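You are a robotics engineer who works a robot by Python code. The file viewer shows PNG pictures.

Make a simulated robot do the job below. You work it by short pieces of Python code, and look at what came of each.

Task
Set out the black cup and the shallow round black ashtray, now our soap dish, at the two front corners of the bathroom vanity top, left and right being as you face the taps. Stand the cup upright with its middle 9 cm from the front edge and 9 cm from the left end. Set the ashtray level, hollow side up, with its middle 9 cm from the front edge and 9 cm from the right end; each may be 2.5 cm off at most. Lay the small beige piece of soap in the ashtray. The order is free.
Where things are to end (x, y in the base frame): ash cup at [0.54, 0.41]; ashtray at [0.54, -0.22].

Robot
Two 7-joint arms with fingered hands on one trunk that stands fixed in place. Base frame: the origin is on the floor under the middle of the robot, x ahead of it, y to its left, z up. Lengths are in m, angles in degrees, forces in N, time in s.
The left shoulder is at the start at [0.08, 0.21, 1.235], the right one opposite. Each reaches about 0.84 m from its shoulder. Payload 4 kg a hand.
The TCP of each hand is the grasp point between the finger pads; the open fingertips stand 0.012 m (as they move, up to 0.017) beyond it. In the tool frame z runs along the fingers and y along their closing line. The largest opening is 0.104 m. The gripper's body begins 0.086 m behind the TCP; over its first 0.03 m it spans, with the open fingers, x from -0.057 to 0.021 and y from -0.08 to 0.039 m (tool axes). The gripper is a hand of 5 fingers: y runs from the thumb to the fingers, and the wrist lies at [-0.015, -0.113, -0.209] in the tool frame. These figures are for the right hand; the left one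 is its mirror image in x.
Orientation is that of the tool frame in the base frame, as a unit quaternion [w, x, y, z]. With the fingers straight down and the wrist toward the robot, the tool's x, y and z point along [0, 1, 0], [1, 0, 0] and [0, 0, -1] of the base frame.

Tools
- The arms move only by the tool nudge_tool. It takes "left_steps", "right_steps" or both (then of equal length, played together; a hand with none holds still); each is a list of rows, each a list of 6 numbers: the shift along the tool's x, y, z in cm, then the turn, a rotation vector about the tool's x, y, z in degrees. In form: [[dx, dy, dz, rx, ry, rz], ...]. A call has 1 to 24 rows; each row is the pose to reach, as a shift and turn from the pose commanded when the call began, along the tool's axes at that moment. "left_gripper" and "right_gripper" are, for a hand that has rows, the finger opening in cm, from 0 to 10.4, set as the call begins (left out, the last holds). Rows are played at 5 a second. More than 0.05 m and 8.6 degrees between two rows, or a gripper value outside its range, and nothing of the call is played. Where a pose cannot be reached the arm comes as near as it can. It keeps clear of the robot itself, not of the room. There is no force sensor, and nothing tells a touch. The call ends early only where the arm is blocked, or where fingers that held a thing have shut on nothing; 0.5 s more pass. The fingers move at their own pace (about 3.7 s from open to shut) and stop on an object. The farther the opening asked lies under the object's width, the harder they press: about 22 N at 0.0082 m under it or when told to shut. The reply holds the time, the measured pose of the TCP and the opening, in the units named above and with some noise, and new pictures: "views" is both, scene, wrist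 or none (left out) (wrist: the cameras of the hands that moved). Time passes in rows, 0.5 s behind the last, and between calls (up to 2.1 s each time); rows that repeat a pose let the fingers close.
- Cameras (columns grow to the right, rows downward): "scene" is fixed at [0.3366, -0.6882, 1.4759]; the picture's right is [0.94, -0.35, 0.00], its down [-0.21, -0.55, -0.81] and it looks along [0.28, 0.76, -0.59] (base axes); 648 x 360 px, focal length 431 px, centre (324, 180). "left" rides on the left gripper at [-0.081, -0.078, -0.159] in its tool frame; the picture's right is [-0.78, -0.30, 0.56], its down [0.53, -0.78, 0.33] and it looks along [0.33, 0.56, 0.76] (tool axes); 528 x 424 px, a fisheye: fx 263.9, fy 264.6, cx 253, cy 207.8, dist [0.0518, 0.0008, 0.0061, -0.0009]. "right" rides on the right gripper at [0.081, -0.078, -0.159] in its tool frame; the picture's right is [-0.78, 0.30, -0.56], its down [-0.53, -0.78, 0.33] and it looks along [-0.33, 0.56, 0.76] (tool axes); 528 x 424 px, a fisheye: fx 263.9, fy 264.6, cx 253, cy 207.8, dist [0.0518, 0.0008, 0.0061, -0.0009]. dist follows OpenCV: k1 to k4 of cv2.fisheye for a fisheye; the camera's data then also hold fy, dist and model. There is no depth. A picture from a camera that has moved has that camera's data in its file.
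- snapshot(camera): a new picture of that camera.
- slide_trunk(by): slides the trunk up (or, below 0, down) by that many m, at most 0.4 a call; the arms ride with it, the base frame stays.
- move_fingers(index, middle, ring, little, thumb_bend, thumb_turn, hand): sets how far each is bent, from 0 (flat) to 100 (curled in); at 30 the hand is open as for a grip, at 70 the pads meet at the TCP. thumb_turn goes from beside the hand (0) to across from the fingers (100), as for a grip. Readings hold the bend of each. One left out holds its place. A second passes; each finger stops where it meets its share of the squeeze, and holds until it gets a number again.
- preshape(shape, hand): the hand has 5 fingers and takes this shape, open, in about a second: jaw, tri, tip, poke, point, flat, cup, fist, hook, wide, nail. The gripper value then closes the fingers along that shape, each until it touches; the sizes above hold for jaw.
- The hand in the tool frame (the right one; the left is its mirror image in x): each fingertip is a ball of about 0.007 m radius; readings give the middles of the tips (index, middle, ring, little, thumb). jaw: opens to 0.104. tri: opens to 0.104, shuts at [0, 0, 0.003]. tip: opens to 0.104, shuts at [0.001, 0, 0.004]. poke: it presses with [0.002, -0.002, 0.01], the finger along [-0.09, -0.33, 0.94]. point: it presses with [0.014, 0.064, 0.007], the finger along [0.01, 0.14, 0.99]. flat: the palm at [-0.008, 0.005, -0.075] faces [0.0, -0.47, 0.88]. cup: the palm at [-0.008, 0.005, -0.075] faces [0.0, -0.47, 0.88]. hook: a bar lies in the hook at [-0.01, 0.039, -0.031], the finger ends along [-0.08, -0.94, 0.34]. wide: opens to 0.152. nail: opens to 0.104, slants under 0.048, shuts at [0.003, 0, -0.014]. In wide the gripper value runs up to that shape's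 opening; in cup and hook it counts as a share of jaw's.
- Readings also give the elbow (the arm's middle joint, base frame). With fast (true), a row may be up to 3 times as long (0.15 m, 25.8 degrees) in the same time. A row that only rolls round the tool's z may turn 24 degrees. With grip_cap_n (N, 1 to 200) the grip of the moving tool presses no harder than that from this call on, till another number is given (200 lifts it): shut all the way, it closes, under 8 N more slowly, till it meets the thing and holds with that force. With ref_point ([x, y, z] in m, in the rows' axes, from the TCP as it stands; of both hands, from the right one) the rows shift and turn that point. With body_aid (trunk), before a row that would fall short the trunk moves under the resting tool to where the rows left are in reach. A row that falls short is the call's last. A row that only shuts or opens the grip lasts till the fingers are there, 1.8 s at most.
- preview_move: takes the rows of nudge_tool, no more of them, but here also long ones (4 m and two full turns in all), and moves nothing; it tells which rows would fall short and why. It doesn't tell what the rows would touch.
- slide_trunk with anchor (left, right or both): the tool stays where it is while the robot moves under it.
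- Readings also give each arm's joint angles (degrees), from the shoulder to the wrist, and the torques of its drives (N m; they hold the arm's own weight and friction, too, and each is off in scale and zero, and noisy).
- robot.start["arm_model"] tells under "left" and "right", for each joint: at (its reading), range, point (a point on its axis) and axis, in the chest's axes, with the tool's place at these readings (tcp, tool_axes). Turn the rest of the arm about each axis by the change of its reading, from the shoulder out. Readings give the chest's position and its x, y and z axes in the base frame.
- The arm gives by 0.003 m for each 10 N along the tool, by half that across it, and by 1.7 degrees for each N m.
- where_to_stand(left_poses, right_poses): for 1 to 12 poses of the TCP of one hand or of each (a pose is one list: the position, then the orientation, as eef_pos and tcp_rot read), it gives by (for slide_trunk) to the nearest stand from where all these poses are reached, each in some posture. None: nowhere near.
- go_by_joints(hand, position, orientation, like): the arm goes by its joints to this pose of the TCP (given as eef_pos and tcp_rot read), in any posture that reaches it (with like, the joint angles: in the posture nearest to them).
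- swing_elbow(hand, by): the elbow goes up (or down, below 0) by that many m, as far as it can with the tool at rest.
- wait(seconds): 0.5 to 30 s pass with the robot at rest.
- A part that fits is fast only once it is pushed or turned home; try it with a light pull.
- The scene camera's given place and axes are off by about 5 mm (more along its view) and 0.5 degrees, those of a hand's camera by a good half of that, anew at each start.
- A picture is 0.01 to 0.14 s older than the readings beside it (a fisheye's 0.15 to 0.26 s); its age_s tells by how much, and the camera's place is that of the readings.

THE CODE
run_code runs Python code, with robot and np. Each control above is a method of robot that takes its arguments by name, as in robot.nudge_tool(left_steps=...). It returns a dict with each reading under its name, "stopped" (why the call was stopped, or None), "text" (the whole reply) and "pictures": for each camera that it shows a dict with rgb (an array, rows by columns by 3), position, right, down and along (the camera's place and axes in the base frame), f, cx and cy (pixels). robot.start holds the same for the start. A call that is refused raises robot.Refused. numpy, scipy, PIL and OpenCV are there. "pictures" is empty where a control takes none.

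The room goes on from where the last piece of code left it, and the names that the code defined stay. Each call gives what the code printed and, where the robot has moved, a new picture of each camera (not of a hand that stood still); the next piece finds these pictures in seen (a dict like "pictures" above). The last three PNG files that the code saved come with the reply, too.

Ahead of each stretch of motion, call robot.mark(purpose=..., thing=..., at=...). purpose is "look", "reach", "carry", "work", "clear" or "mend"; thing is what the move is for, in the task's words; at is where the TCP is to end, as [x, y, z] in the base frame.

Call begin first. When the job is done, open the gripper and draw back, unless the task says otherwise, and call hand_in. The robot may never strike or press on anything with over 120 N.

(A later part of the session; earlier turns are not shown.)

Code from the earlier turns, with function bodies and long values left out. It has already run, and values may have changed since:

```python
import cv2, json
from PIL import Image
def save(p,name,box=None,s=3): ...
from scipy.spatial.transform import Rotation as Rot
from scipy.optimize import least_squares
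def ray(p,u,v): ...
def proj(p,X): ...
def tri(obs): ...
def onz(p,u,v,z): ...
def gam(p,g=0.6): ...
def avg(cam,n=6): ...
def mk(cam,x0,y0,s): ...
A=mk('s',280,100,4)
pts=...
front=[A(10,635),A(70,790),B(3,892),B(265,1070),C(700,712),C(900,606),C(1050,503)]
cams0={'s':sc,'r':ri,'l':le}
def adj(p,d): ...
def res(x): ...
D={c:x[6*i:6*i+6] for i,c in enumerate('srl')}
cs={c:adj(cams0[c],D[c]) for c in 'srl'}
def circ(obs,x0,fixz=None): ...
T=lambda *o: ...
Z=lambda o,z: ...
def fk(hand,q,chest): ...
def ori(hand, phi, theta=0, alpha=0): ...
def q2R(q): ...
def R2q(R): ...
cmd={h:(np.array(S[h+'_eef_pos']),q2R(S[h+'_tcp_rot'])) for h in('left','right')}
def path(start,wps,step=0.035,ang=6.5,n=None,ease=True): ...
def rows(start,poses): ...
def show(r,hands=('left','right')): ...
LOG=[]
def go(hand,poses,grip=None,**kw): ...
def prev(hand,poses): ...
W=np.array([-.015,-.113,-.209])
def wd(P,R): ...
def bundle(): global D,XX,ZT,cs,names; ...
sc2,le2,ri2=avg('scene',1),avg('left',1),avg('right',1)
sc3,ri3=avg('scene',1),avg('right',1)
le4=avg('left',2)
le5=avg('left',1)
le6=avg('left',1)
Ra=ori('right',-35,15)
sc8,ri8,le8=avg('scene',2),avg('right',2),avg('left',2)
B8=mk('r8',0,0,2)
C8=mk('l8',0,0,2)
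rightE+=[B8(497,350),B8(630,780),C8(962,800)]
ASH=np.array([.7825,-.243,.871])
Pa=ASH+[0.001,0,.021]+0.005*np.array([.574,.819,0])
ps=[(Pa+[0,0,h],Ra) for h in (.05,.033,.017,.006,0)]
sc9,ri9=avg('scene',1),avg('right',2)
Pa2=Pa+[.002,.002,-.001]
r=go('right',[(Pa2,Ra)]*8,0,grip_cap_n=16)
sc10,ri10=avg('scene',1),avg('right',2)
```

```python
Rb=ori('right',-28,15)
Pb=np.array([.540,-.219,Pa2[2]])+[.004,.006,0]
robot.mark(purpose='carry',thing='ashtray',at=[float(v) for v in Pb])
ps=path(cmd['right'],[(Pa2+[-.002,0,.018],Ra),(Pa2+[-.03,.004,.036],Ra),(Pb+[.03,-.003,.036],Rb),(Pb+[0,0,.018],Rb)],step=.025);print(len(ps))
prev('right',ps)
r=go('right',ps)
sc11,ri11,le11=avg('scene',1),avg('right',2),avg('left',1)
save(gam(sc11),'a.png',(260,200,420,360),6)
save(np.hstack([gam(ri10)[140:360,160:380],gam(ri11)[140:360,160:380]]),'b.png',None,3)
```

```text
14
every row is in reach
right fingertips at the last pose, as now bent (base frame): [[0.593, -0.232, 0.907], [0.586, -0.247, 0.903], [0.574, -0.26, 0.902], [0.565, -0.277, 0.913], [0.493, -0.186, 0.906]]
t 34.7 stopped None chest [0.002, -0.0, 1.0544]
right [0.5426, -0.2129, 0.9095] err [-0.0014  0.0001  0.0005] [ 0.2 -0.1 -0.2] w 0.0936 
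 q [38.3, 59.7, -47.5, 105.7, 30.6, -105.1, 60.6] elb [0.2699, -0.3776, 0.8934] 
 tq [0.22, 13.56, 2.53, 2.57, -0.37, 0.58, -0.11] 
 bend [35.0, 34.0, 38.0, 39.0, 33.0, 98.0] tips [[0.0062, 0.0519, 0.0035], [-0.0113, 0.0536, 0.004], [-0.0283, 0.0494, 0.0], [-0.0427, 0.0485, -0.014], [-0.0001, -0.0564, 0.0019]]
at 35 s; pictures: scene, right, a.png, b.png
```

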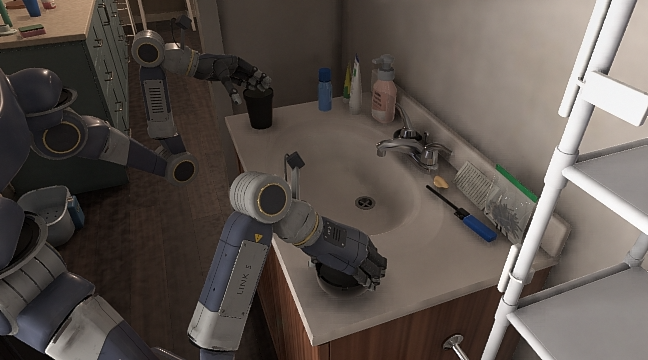

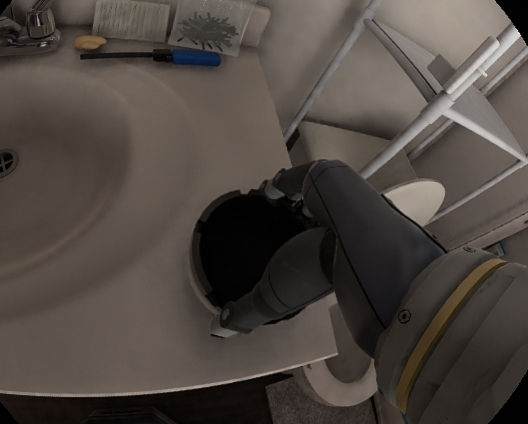

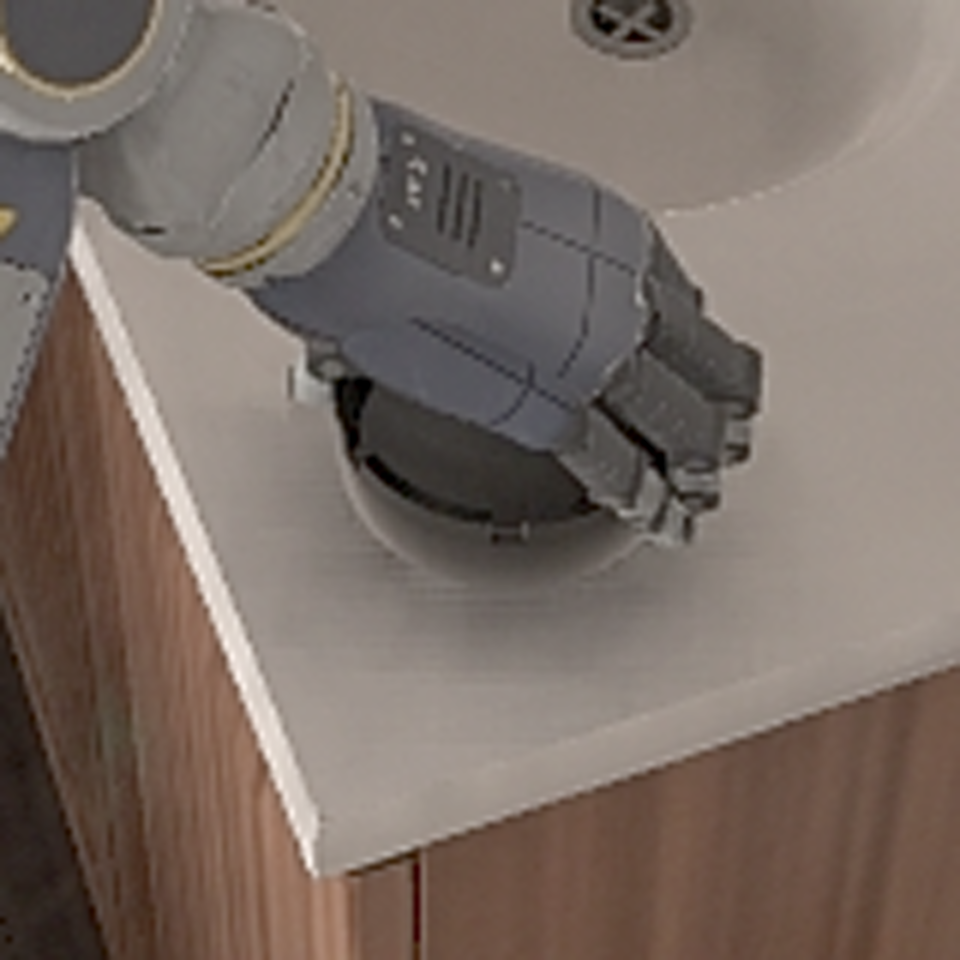

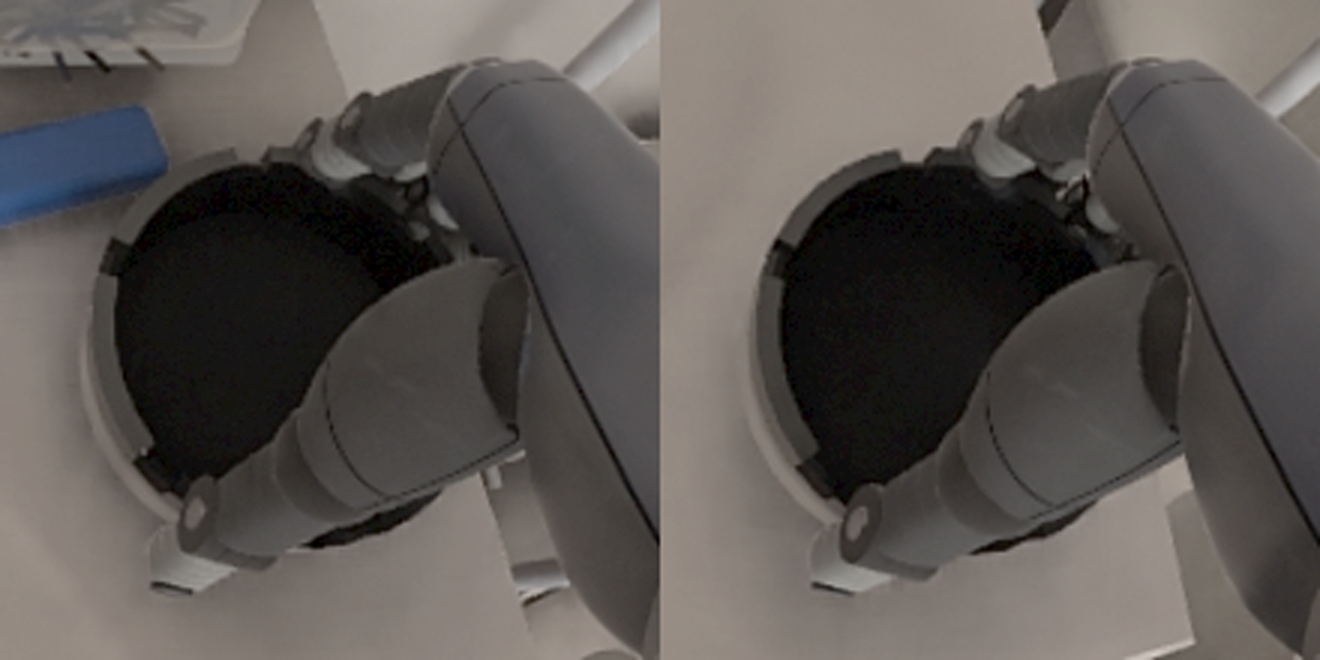

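```python
Pb=Pb+[.001,0,.0015]
r=go('right',[(Pb+[0,0,h],Rb) for h in (.010,.005,.002,0)])
robot.mark(purpose='clear',thing='ashtray',at=[float(v) for v in Pb+[0,0,.09]])
r=go('right',[cmd['right']],13.0)
sc12,ri12,le12=avg('scene',1),avg('right',4),avg('left',4)
save(np.hstack([gam(ri10)[140:360,160:380],gam(ri12)[140:360,160:380]]),'b.png',None,3)
cams0.update(r11=ri11,r12=ri12,l12=le12,l2=le2,l4=le4,l6=le6,r9=ri9)
cs={c:adj(cams0[c],D[c[0]]) for c in cams0}
def ortho(c,z,x0=.80,x1=.91,y0=-.09,y1=.03,s=4000):
    xs=np.arange(x1,x0,-1/s);ys=np.arange(y1,y0,-1/s)
    X,Y=np.meshgrid(xs,ys,indexing='ij');uv=proj(cs[c],np.c_[X.ravel(),Y.ravel(),np.full(X.size,z)]).astype(np.float32)
    im=cv2.remap(gam(cams0[c]),uv[:,0].reshape(X.shape),uv[:,1].reshape(X.shape),cv2.INTER_CUBIC)
    st=.01 if s>2500 else .05
    for xx in np.arange(np.ceil(x0/st)*st,x1,st):
        for yy in np.arange(np.ceil(y0/st)*st,y1,st): cv2.circle(im,(int((y1-yy)*s),int((x1-xx)*s)),2 if (abs(xx-.85)<1e-4 and abs(yy+.03)<1e-4) else 1,(0,0,255),-1)
    cv2.putText(im,c,(5,15),0,.5,(255,255,0))
    return im
ims=[ortho(c,.882) for c in ['s','r','l','l1','l2','r8','l12','r12','r9']]
Image.fromarray(np.vstack([np.hstack(ims[i:i+3]) for i in (0,3,6)])).save('a.png')
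```

```text
t 35.9 stopped None chest [0.0019, 0.0001, 1.0544]
right [0.5432, -0.214, 0.8933] err [-0.0018 -0.001   0.0008] [ 0.2 -0.  -0.2] w 0.094 
 q [39.1, 57.0, -48.9, 106.0, 28.9, -103.3, 60.1] elb [0.2566, -0.3729, 0.8814] 
 tq [0.2, 12.54, 2.16, 2.52, -0.42, 0.5, -0.01] 
 bend [35.0, 34.0, 38.0, 39.0, 20.0, 98.0] tips [[0.0062, 0.0519, 0.0035], [-0.0113, 0.0536, 0.004], [-0.0271, 0.0491, -0.0004], [-0.0427, 0.0485, -0.014], [-0.001, -0.0584, 0.0013]]
t 37.5 stopped None chest [0.002, -0.0, 1.0544]
right [0.5432, -0.2139, 0.8929] err [-0.0018 -0.0009  0.0004] [ 0.2 -0.  -0.2] w 0.1303 
 q [39.1, 56.9, -49.0, 106.0, 28.8, -103.2, 60.2] elb [0.2566, -0.3729, 0.8814] 
 tq [0.52, 12.84, 2.54, 3.32, -0.37, 0.6, -0.07] 
 bend [23.0, 23.0, 21.0, 22.0, 0.0, 100.0] tips [[0.006, 0.0725, -0.006], [-0.0113, 0.0721, -0.0039], [-0.0277, 0.0734, -0.0078], [-0.0419, 0.063, -0.0227], [0.0008, -0.0718, -0.0059]]
at 38 s; pictures: scene, right, b.png, a.png
```

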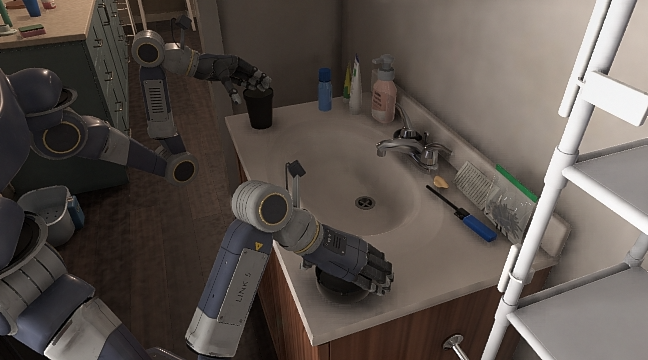

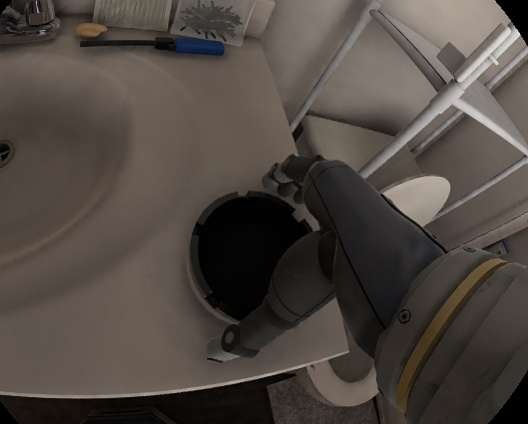

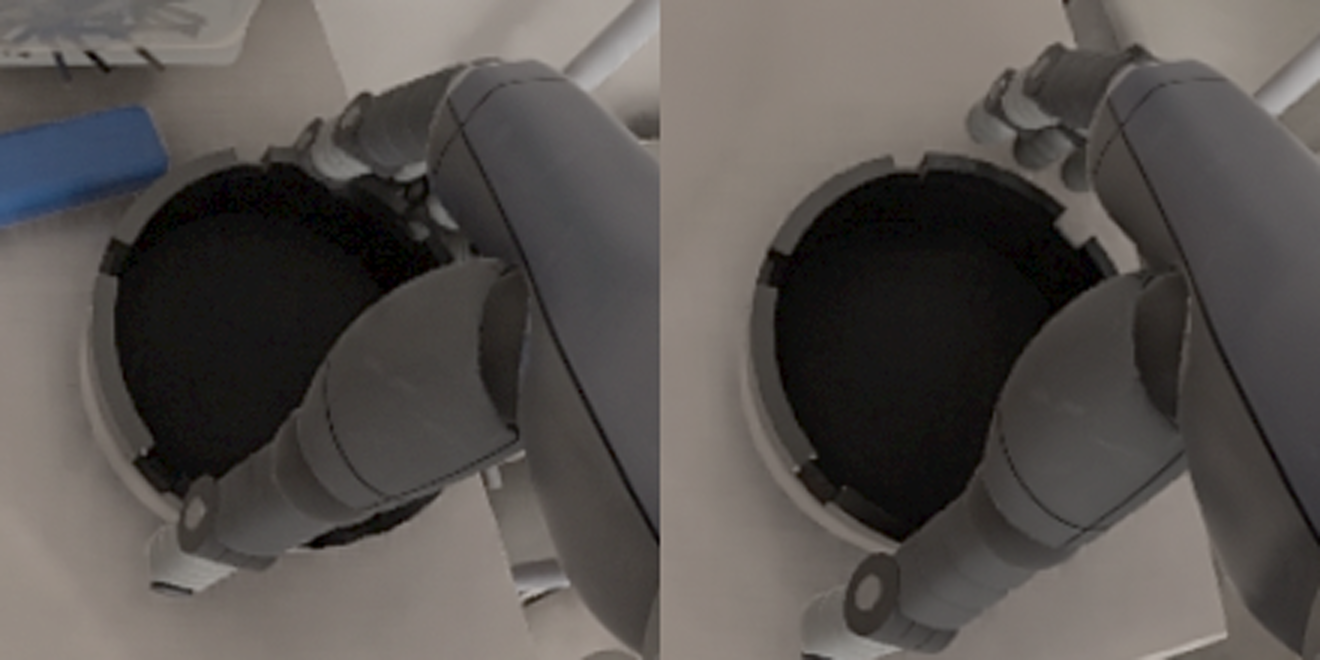

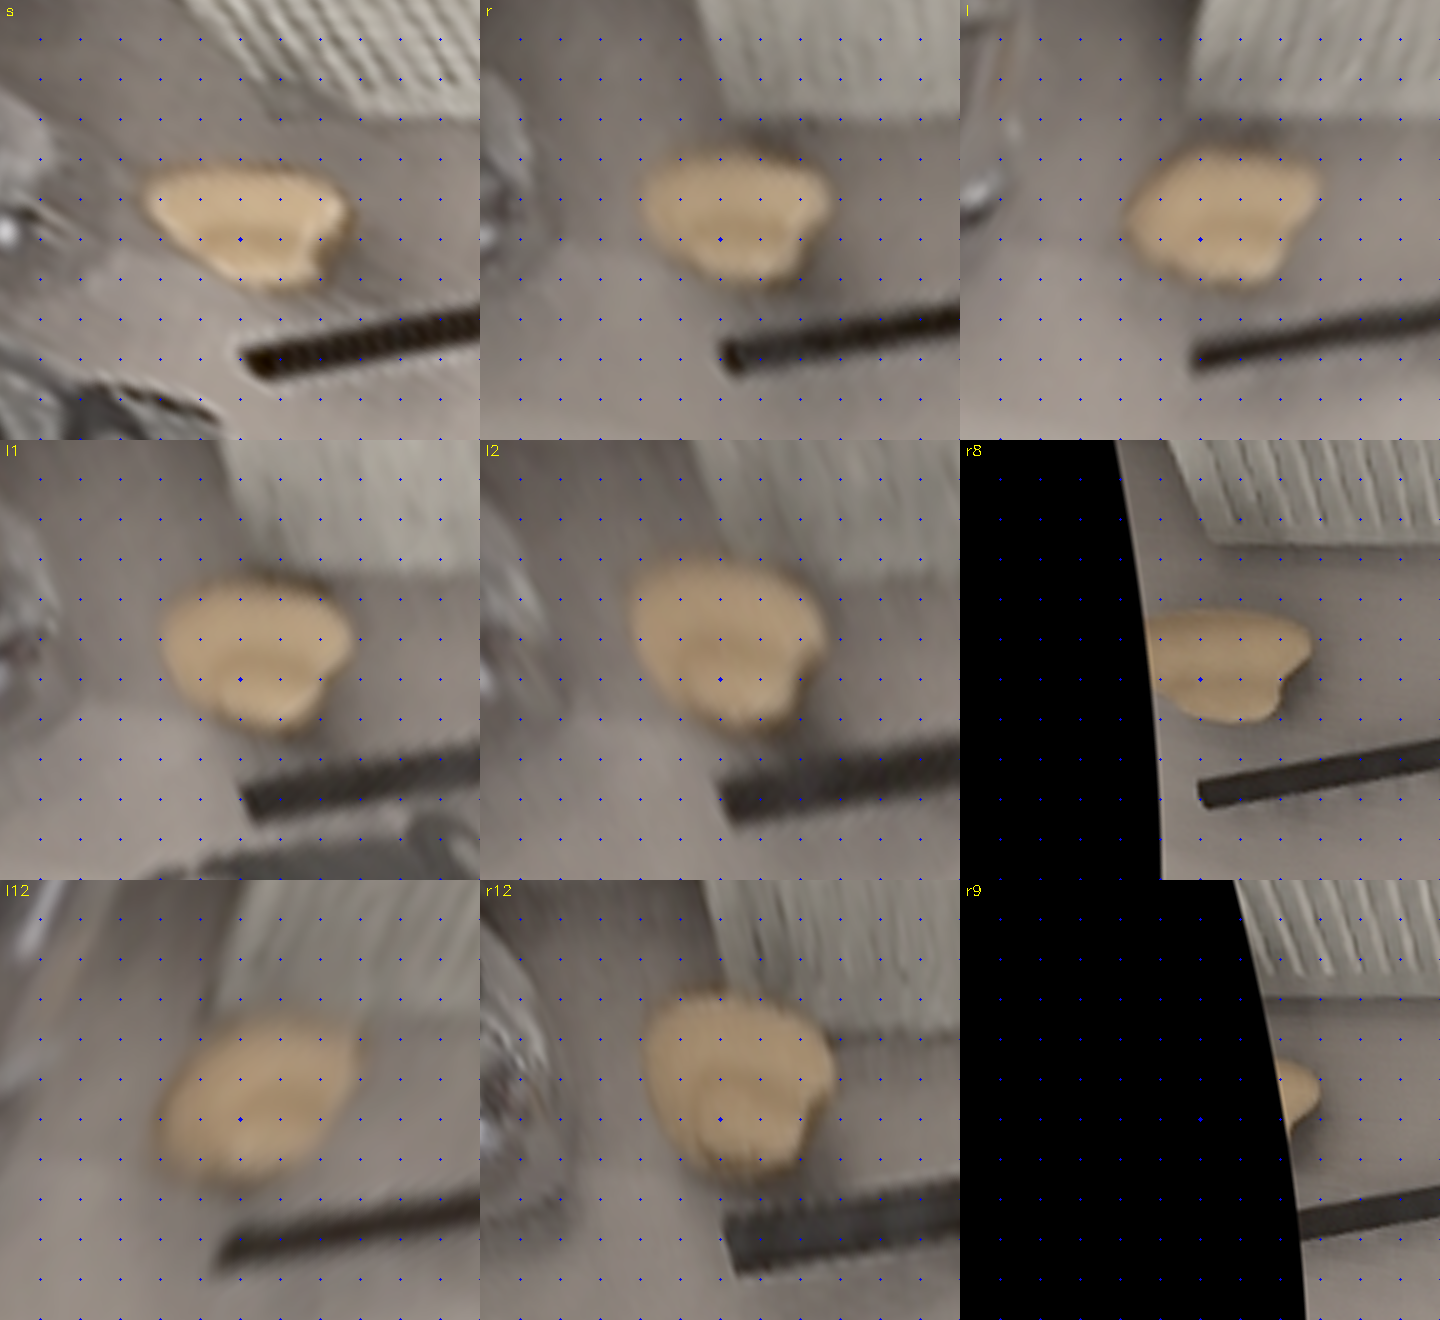

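```python
def contour(c,X=(.855,-.035,.882),s=8):
    p=cams0[c];u,v=proj(cs[c],np.array(X))[0];R_=int(p['f']*.04/np.linalg.norm(p['position']-X)*1.3)
    x0,y0=max(0,int(u)-R_),max(0,int(v)-R_)
    im=p['rgb'][y0:int(v)+R_,x0:int(u)+R_].astype(np.float32)
    f=cv2.resize(im[...,0]-im[...,2],None,fx=s,fy=s,interpolation=cv2.INTER_CUBIC)
    th=(np.median(f)+np.percentile(f,97))/2
    cn=max(cv2.findContours((f>th).astype(np.uint8),cv2.RETR_EXTERNAL,cv2.CHAIN_APPROX_NONE)[0],key=cv2.contourArea)[:,0]
    cn=(cn+.5)/s-.5+[x0,y0];cn=cn[cn[:,0]>1]
    return cn[np.linspace(0,len(cn)-1,40).astype(int)]
V=['s','r','l','l1','l2','r8','l12','r11','r12']
RAYS={c:np.array([ray(cs[c],u,v)[1] for u,v in contour(c)]) for c in V}
def edist(o,d,e):
    R=Rot.from_rotvec(e[6:9]).as_matrix();oo=(o-e[:3])@R/e[3:6];dd=d@R/e[3:6];dd/=np.linalg.norm(dd,axis=1)[:,None]
    q=oo-(dd@oo)[:,None]*dd;n=np.linalg.norm(q,axis=1)
    return (n-1)/np.linalg.norm(q/n[:,None]/e[3:6],axis=1)
def f(x):
    r=[]
    for i,c in enumerate(V):
        o=cs[c]['position']+x[18+3*i:21+3*i]
        r+=list(np.minimum(edist(o,RAYS[c],x[:9]),edist(o,RAYS[c],x[9:18]))/.0007)
    return np.r_[r,x[18:]/.001,x[6:9]/.3,x[15:18]/.3]
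o=least_squares(f,np.r_[.857,-.035,.883,.011,.022,.008,0,0,0,.846,-.038,.881,.008,.012,.006,0,0,0,np.zeros(3*len(V))],x_scale='jac')
print(o.cost,o.x[:9],o.x[9:18]);print(o.x[18:].reshape(-1,3))
ims=[ortho(c,.865,.44,.96,-.32,.2,1000) for c in ['r','l','l12','r12']]
Image.fromarray(np.vstack([np.hstack(ims[i:i+2]) for i in (0,2)])).save('a.png')
save(gam(sc12),'b.png',(220,140,420,320),5)
```

```text
52.50455811913689 [ 0.8561 -0.035   0.8846  0.0085  0.0226  0.0069  0.0468 -0.1998  0.0709] [ 0.8502 -0.0313  0.8821  0.009   0.0196  0.0056 -0.0821  0.041  -0.3166]
[[ 0.0006 -0.0002  0.0002]
 [-0.0006 -0.0002 -0.0003]
 [-0.0006  0.0003 -0.0004]
 [ 0.0001 -0.0001 -0.0003]
 [-0.0002 -0.0011 -0.0013]
 [-0.0001  0.0004  0.    ]
 [ 0.0001 -0.0006  0.0005]
 [ 0.0013  0.0003  0.0023]
 [-0.0007  0.0012 -0.0007]]
at 38 s; pictures: a.png, b.png
```

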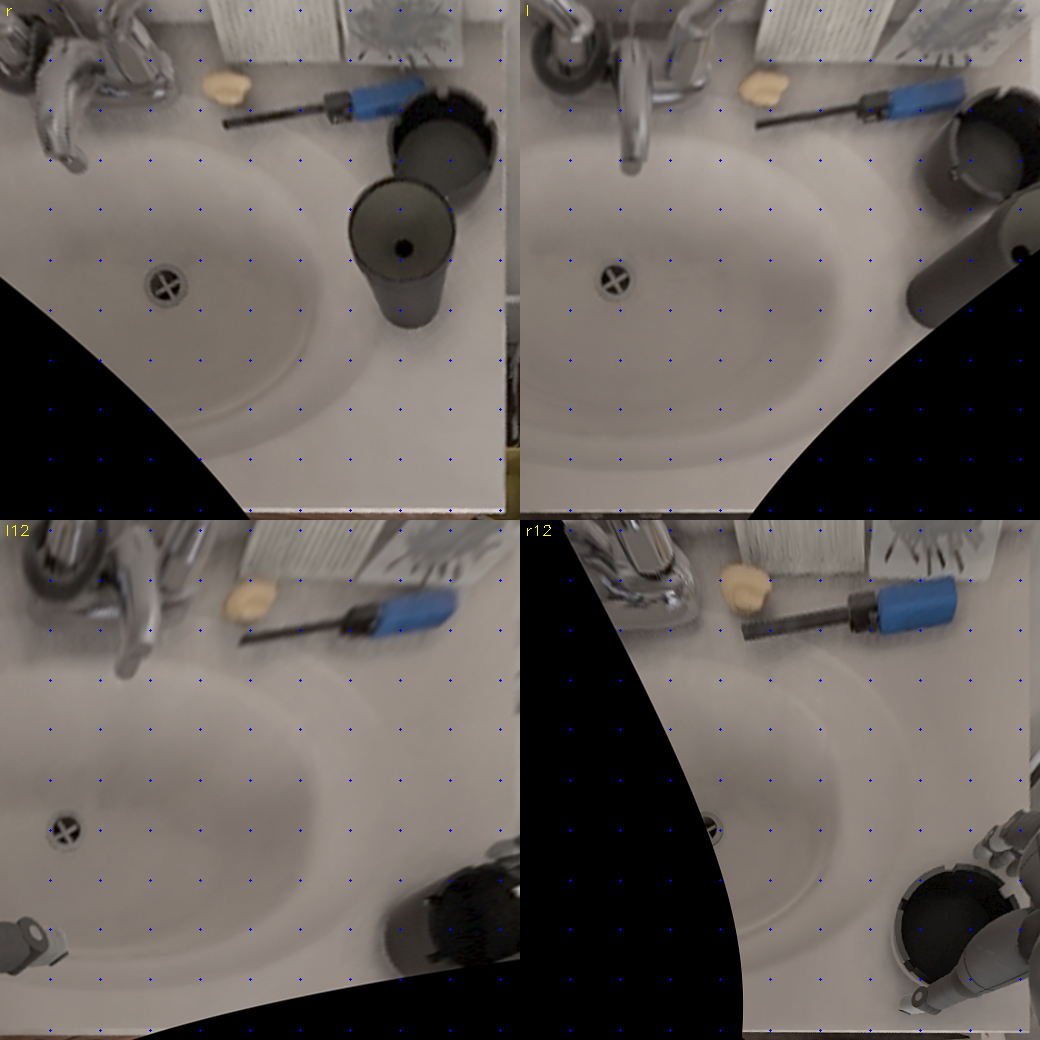

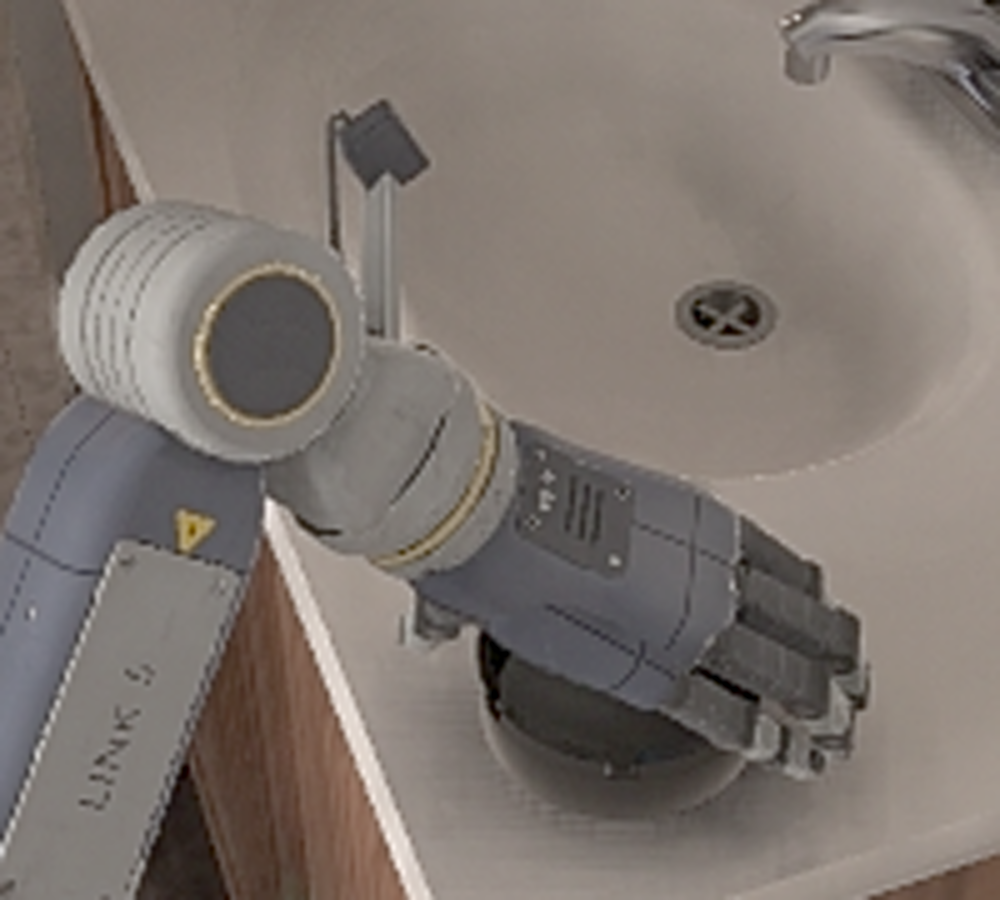

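```python
Pc=Pb+[.05,.02,.10]
robot.mark(purpose='clear',thing='ashtray',at=[float(v) for v in Pc])
ps=path(cmd['right'],[(Pb+[0,0,.04],Rb),(Pc,ori('right',-15,5))],step=.028);print(len(ps))
r=go('right',ps)
robot.mark(purpose='reach',thing='piece of soap',at=[.849,-.032,.886])
r=robot.preshape(shape='tip',hand='right');show(r,('right',));r13=r
sc13,ri13,le13=avg('scene',3),avg('right',3),avg('left',3)
save(gam(sc13),'a.png',(280,150,420,320),6)
save(gam(ri13),'b.png',None,2)
save(gam(le13),'c.png',(380,260,528,424),5)
```

```text
6
t 39.1 stopped None chest [0.0023, 0.0001, 1.0546]
right [0.5937, -0.1937, 0.9919] err [-0.0013 -0.0007 -0.0006] [-0.1  0.  -0.2] w 0.1301 
 q [27.6, 80.0, -43.8, 84.3, 40.0, -106.5, 45.3] elb [0.3332, -0.3564, 0.9917] 
 tq [0.99, 15.05, 2.76, 2.7, -0.49, 0.65, 0.01] 
 bend [23.0, 23.0, 21.0, 21.0, 0.0, 100.0] tips [[0.0054, 0.0719, -0.0047], [-0.0113, 0.0721, -0.0039], [-0.0277, 0.0734, -0.0078], [-0.0422, 0.0634, -0.0237], [0.0008, -0.0718, -0.0059]]
t 40.0 stopped None chest [0.0022, 0.0001, 1.0546]
right [0.5935, -0.1939, 0.9917] err [-0.0015 -0.0009 -0.0008] [-0.  -0.1 -0.3] w 0.0987 
 q [27.7, 79.9, -43.8, 84.6, 39.9, -106.5, 45.5] elb [0.3332, -0.3564, 0.9917] 
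 tq [0.83, 15.79, 2.81, 2.34, -0.4, 0.54, -0.08] 
 bend [30.0, 90.0, 92.0, 93.0, 34.0, 97.0] tips [[0.0, 0.0596, 0.0022], [-0.0085, -0.0026, -0.0416], [-0.0248, -0.007, -0.0509], [-0.0371, -0.0091, -0.055], [0.0013, -0.0598, 0.0023]]
at 40 s; pictures: scene, right, a.png, b.png, c.png
```

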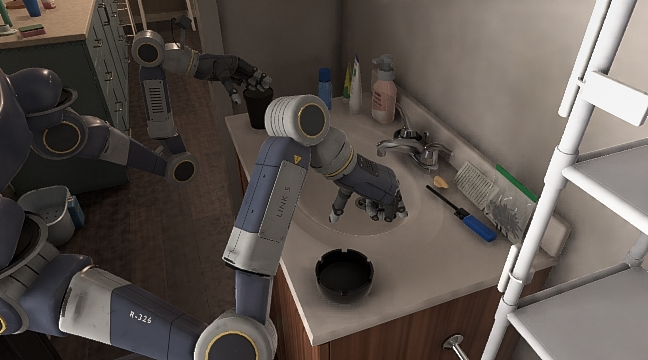

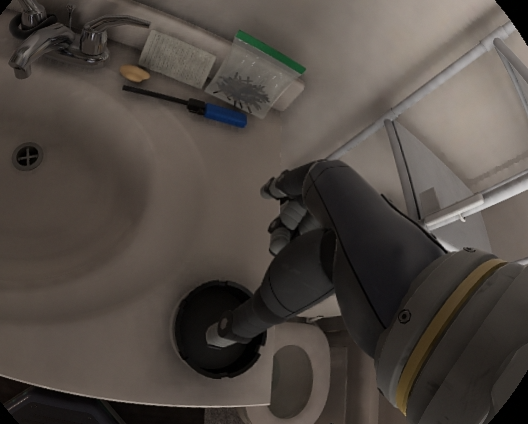

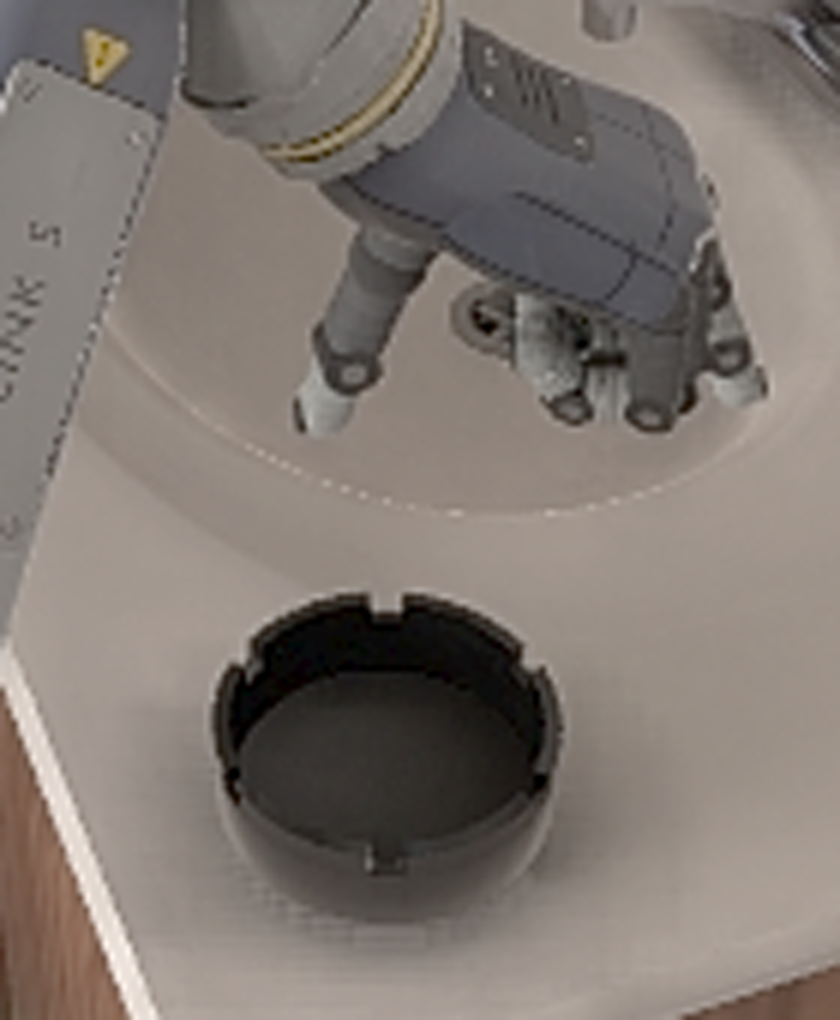

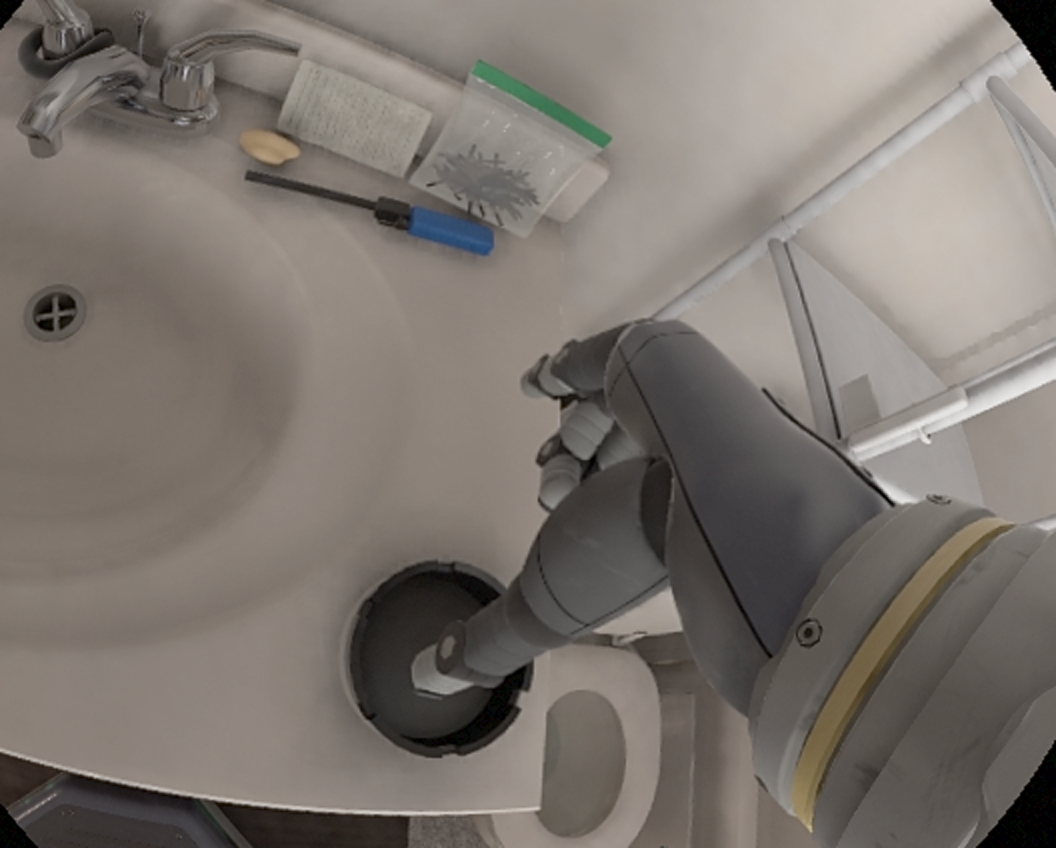

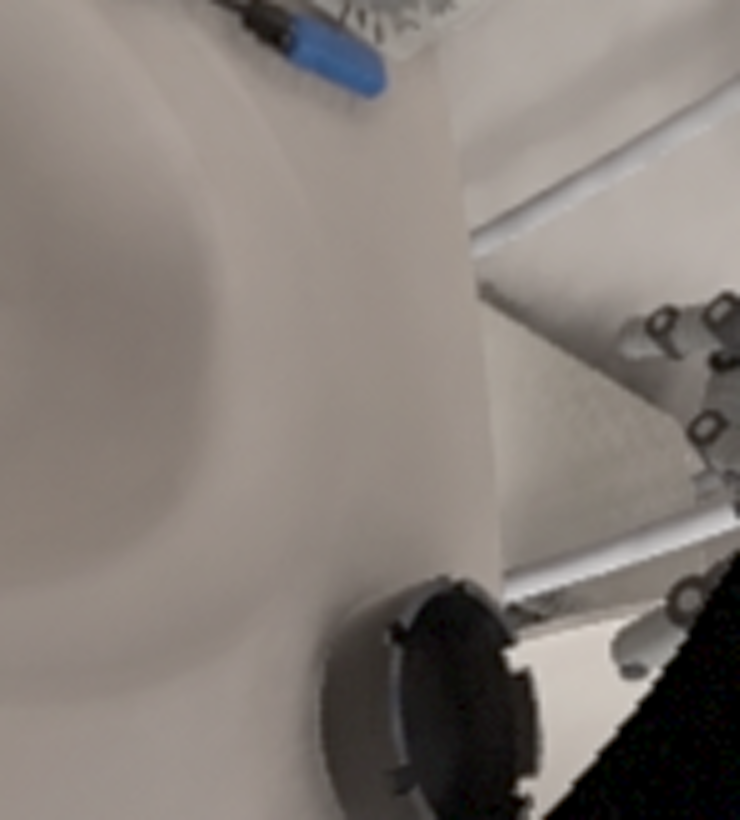

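```python
cams0.update(s13=sc13,r13=ri13,l13=le13,s3=sc3,r3=ri3,l3=le5)
B13=mk('r13',0,0,2);A13=mk('s13',280,150,6);C13=mk('l13',380,260,5)
pts['ltip'].append(B13(248,176));pts['handle'].append(B13(299,49));pts['drain'].append(B13(56,312));pts['corner'].append(B13(540,808));pts['gl'].append(B13(480,60));pts['gr'].append(B13(612,139));pts['soap'].append(B13(269,147));pts['cardtr'].append(B13(432,114))
front+=[B13(100,772),B13(320,805)]
bundle()
print('ashtop',*circ([A13(215,720),A13(290,615),A13(440,598),A13(558,720),A13(490,825),A13(300,828),B13(400,571),B13(480,570),B13(349,650),B13(400,746),B13(490,742)],[.54,-.22,.905,.05]))
def tool(r,h,X):return (X-np.array(r[h+'_eef_pos']))@q2R(r[h+'_tcp_rot'])
def ontoolx(r,h,o,xx):
    a,d=ray(cs[o[0]],o[1],o[2]);a=tool(r,h,a);d=d@q2R(r[h+'_tcp_rot']);return a+d*(xx-a[0])/d[0]
print('little PIP',ontoolx(r13,'right',A13(650,415),-.050),'DIP',ontoolx(r13,'right',A13(570,408),-.046),'MCP',ontoolx(r13,'right',A13(660,320),-.056),'thumb IP',ontoolx(r13,'right',A13(352,372),-.008),'tip',ontoolx(r13,'right',A13(322,415),0.001),'idx DIP',ontoolx(r13,'right',A13(727,355),-.006),'idx tip',ontoolx(r13,'right',A13(748,388),0))
print('thumb disc',tool(r13,'right',T(B13(449,646),C13(688,600))[0]))
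rr=LOG[2]
print('left thumb disc at 45',tool(rr,'left',T(mk('s3',300,140,5)(264,551),mk('r3',40,120,5)(451,491))[0]))
print('lever',[T(a,b)[0] for a,b in [(B13(230,40),mk('l1',180,90,4)(60,38)),(B13(187,85),A(598,232))]])
```

```text
94.34570923906398 [[-0.0036 -0.0048 -0.0038 -0.0095 -0.0078  0.0043]
 [ 0.0006  0.0001 -0.0073 -0.0028  0.0075 -0.0077]
 [-0.0007 -0.0025  0.0048 -0.0049  0.0027 -0.0003]] [ 0.8715  0.4487 -0.3064  0.4908 -0.0094]
drain [0.7307 0.0942 0.7603]
corner [ 0.4502 -0.3037  0.8728]
soap [ 0.8541 -0.0351  0.8845]
ltip [ 0.8219 -0.0317  0.8796]
cuphole [ 0.6584 -0.2097  0.9508]
cardtl [ 0.9207 -0.0303  0.9264]
cardtr [ 0.9226 -0.1417  0.9249]
cardbl [ 0.8878 -0.0307  0.8788]
cardbr [ 0.8873 -0.1422  0.8773]
handle [ 0.8689 -0.0342  0.9619]
gl [ 0.8901 -0.1482  1.    ]
n1 [ 0.83   -0.242   0.9056]
n2 [ 0.8077 -0.2838  0.9051]
hole2 [ 0.5928 -0.2117  0.952 ]
gr [ 0.8868 -0.2619  0.9993]
thumb [ 0.5704 -0.1902  0.9954]
ashtop [ 0.5389 -0.2176  0.9079  0.0499] [ 0.3 -1.5 -0.3 -0.2 -0.7 -0.8  0.4  0.7  0.8  0.3  1.1]
little PIP [-0.05    0.0176 -0.0462] DIP [-0.046  -0.0027 -0.0465] MCP [-0.056   0.0149 -0.0869] thumb IP [-0.008  -0.0549 -0.0256] tip [ 0.001  -0.0619  0.0005] idx DIP [-0.006   0.0506 -0.0207] idx tip [ 0.      0.0605 -0.0003]
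thumb disc [ 0.0096 -0.0576 -0.0221]
left thumb disc at 45 [-0.0131 -0.0498 -0.0195]
lever [array([0.8847, 0.0181, 0.9417]), array([0.8687, 0.0419, 0.901 ])]
at 40 s; pictures: none, as the robot has not moved
```

```python
V=['s','r','l','l1','l2','r8','l12','r11','r12','r13']
def fitsoap():
    global RAYS,SO
    RAYS={c:np.array([ray(cs[c],u,v)[1] for u,v in contour(c)]) for c in V}
    o=least_squares(f,np.r_[.856,-.035,.8846,.0085,.0226,.007,0,0,.07,.850,-.0313,.882,.009,.0196,.0056,0,0,-.3,np.zeros(3*len(V))],x_scale='jac')
    SO=o.x;print(o.cost,o.x[:9],o.x[9:18]);print(dict(zip(V,np.round(o.x[18:].reshape(-1,3)*1000,1).tolist())))
fitsoap()
from scipy.spatial import cKDTree,ConvexHull
def surf():
    g=np.random.default_rng(0).normal(size=(30000,3));g/=np.linalg.norm(g,axis=1)[:,None]
    return np.vstack([(g*e[3:6])@Rot.from_rotvec(e[6:9]).as_matrix().T+e[:3] for e in (SO[:9],SO[9:18])])
SP=surf();kd=cKDTree(SP)
def contact(c,u):
    out=[]
    for s in(-1,1):
        t=.05
        for i in range(40):
            d,j=kd.query(c+s*u*t)
            if d<.00705 or t<0:break
            t-=d-.007
        n=(c+s*u*t-SP[j])/d;out.append((t,np.degrees(np.arccos(np.clip(n@u*s,-1,1)))))
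    return out
best=[]
for psi in [55,62,68,74,80,86]:
    u=np.array([np.cos(np.radians(psi)),np.sin(np.radians(psi)),0]);row=[]
    for x_ in np.arange(.847,.8575,.0015):
        cc=contact(np.array([x_,-.033,.8835]),u);row.append('%4.1f %2.0f/%2.0f'%((cc[0][0]+cc[1][0]-.014)*100,cc[0][1],cc[1][1]))
    print(psi,' | '.join(row))
print(np.arange(.847,.8575,.0015))
for psi in [-25,-18,-10]:
    u=np.array([np.cos(np.radians(psi)),np.sin(np.radians(psi)),.165]);u/=np.linalg.norm(u);row=[]
    for y_ in np.arange(-.022,-.039,-.003):
        cc=contact(np.array([.853,y_,.884]),u);row.append('%4.1f %2.0f/%2.0f'%((cc[0][0]+cc[1][0]-.014)*100,cc[0][1],cc[1][1]))
    print(psi,' | '.join(row))
Image.fromarray(np.hstack([ortho(c,.8835) for c in ['r8','r13','s13']])).save('a.png')
```

```text
55.89730820114641 [ 0.8557 -0.035   0.8854  0.0083  0.0226  0.0069  0.0455 -0.2265  0.0662] [ 0.8498 -0.0313  0.8831  0.0092  0.0197  0.0057 -0.0827 -0.0143 -0.3027]
{'s': [0.5, -0.1, 0.2], 'r': [-0.6, -0.2, -0.3], 'l': [-0.6, 0.5, -0.4], 'l1': [0.0, 0.0, -0.3], 'l2': [-0.3, -0.9, -1.2], 'r8': [0.1, 0.5, 0.1], 'l12': [0.0, -0.7, 0.5], 'r11': [1.5, 0.0, 2.5], 'r12': [-0.5, 0.9, -0.5], 'r13': [-0.1, 0.1, -0.6]}
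55  3.6 27/18 |  3.6 22/23 |  3.6 18/27 |  3.5 13/32 |  3.5  8/36 |  3.4  8/33 |  3.3 10/34 |  3.2 15/38
62  3.8 22/12 |  3.8 17/15 |  3.8 11/21 |  3.7  7/26 |  3.7  8/32 |  3.6 13/38 |  3.4 18/42 |  3.3 26/40
68  3.8 18/12 |  3.9 11/12 |  3.9  7/16 |  3.8  9/21 |  3.8 13/26 |  3.7 19/32 |  3.5 37/38 |  3.5 32/45
74  3.9 12/17 |  3.9  7/13 |  3.9  9/12 |  3.9 15/14 |  3.8 20/20 |  3.9 38/27 |  3.9 33/32 |  3.9 28/39
80  3.8  8/26 |  3.8  9/19 |  3.8 13/13 |  4.0 46/11 |  4.1 40/14 |  4.2 32/19 |  4.2 26/24 |  4.2 18/32
86  3.6  8/32 |  3.8 53/25 |  4.0 47/20 |  4.2 38/15 |  4.3 30/11 |  4.4 23/13 |  4.4 15/17 |  4.4  9/26
[0.847  0.8485 0.85   0.8515 0.853  0.8545 0.856  0.8575]
-25  2.1  9/31 |  2.3  6/30 |  2.4  2/28 |  2.5  3/25 |  2.6  6/22 |  2.7 11/19
-18  2.0 12/28 |  2.2  8/26 |  2.3  4/22 |  2.4  2/20 |  2.5  4/16 |  2.6  7/15
-10  1.9 18/23 |  2.1 12/21 |  2.3  8/17 |  2.4  5/15 |  2.4  4/10 |  2.5  6/10
at 40 s; pictures: a.png
```

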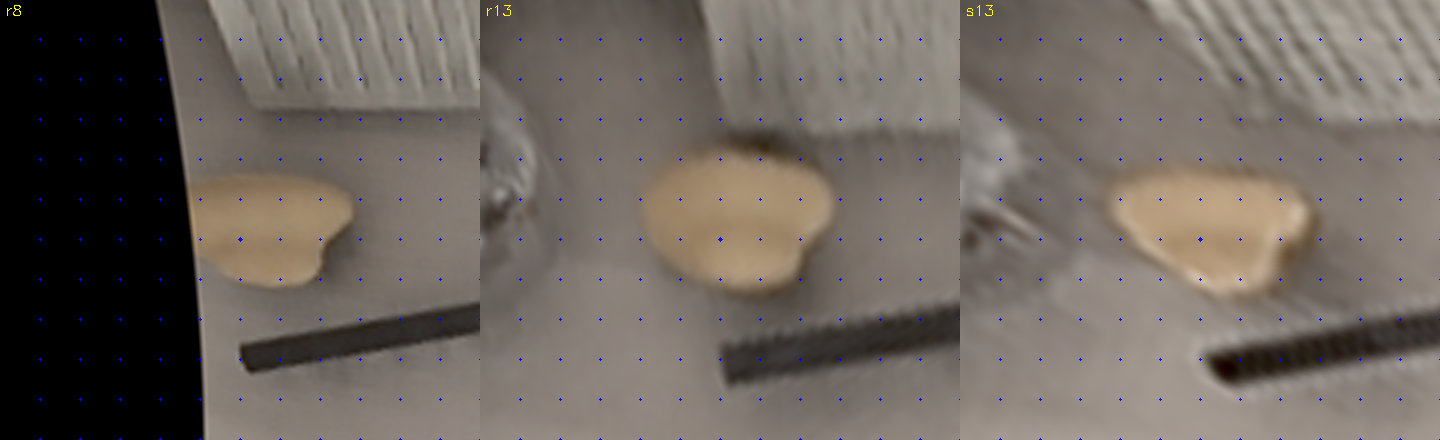

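```python
Rs_=ori('right',71,-54,1)
print(np.degrees(np.arctan2(Rs_[1,1],Rs_[0,1])),Rs_[:,1],Rs_[:,2])
PC=np.array([.0007,0,.003])
Cs=np.array([.851,-.0315,.8845])
Ps_=Cs-Rs_@PC+[.0015,.0005,0]
print(wd(Ps_,Rs_),Ps_+Rs_@W,'cam',Ps_+Rs_@[.081,-.078,-.159])
pre=Ps_-0.05*Rs_[:,2]+[0,0,.003]
ps=path(cmd['right'],[(Ps_-0.10*Rs_[:,2]+[0,-.02,.015],ori('right',62,-47,1)),(pre,Rs_)]);print(len(ps))
for p,R in ps[::2]:print(p,p+R@[.081,-.078,-.159],p+R@W)
t=robot.preview_move(right_steps=rows(cmd['right'],ps+[(Ps_,Rs_)]))['text'];print(t)
if t.startswith('every row') and min((p+R@[.081,-.078,-.159])[2] for p,R in ps)>.92:
    robot.mark(purpose='reach',thing='piece of soap',at=[float(v) for v in Ps_])
    r=go('right',ps,5.6);r14=r
    sc14,ri14,le14=avg('scene',2),avg('right',3),avg('left',3)
    save(gam(sc14),'a.png',(340,110,500,260),6)
    save(gam(ri14),'b.png',(120,100,380,400),4)
    save(gam(le14),'c.png',(340,180,500,340),6)
```

```text
71.80904537549036 [0.3122 0.95   0.0103] [ 0.7705 -0.2468 -0.5877]
[0.595 1.021] [ 0.6626 -0.089   1.0206] cam [ 0.6587 -0.0497  0.9139]
20
[ 0.5967 -0.1866  0.9925] [ 0.5343 -0.1001  1.1555] [ 0.477  -0.1885  1.1982]
[ 0.6066 -0.1593  0.9921] [ 0.5247 -0.0673  1.1429] [ 0.4778 -0.1584  1.1923]
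[ 0.6219 -0.1318  0.9909] [ 0.5184 -0.0384  1.1268] [ 0.4829 -0.13    1.1842]
[ 0.641  -0.1072  0.9887] [ 0.5168 -0.0174  1.1089] [ 0.4923 -0.1069  1.1747]
[ 0.6633 -0.0855  0.9856] [ 0.5202 -0.0041  1.0896] [ 0.5057 -0.0889  1.164 ]
[ 0.6884 -0.0665  0.9813] [0.5288 0.002  1.0694] [ 0.523  -0.0758  1.1523]
[ 0.7155 -0.0503  0.9758] [0.5426 0.0013 1.0489] [ 0.5437 -0.0672  1.1397]
[ 0.7442 -0.0367  0.9689] [ 0.5615 -0.0054  1.0285] [ 0.5677 -0.0629  1.1264]
[ 0.7739 -0.0256  0.9605] [ 0.5854 -0.0172  1.0084] [ 0.5944 -0.0626  1.1124]
[ 0.8053 -0.0191  0.9272] [ 0.6135 -0.0337  0.9577] [ 0.6184 -0.074   1.064 ]
every row is in reach
right fingertips at the last pose, as now bent (base frame): [[0.869, 0.025, 0.887], [0.82, -0.025, 0.919], [0.821, -0.029, 0.938], [0.823, -0.032, 0.95], [0.831, -0.088, 0.885]]
t 44.4 stopped None chest [0.0041, 0.0008, 1.0555]
right [0.8099, -0.0178, 0.9201] err [-0.0022  0.0003  0.0009] [-0.4 -0.2 -0. ] w 0.0543 
 q [3.0, 81.1, -62.9, 38.2, 53.8, -36.8, -56.2] elb [0.3741, -0.242, 0.9983] 
 tq [1.01, 19.22, 2.37, 3.96, 0.06, 1.15, 0.0] 
 bend [48.0, 93.0, 95.0, 96.0, 49.0, 100.0] tips [[-0.0002, 0.0353, 0.0038], [-0.0092, -0.004, -0.0474], [-0.0256, -0.0071, -0.0542], [-0.0371, -0.0082, -0.0621], [-0.0003, -0.0356, 0.0027]]
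at 44 s; pictures: scene, right, a.png, b.png, c.png
```

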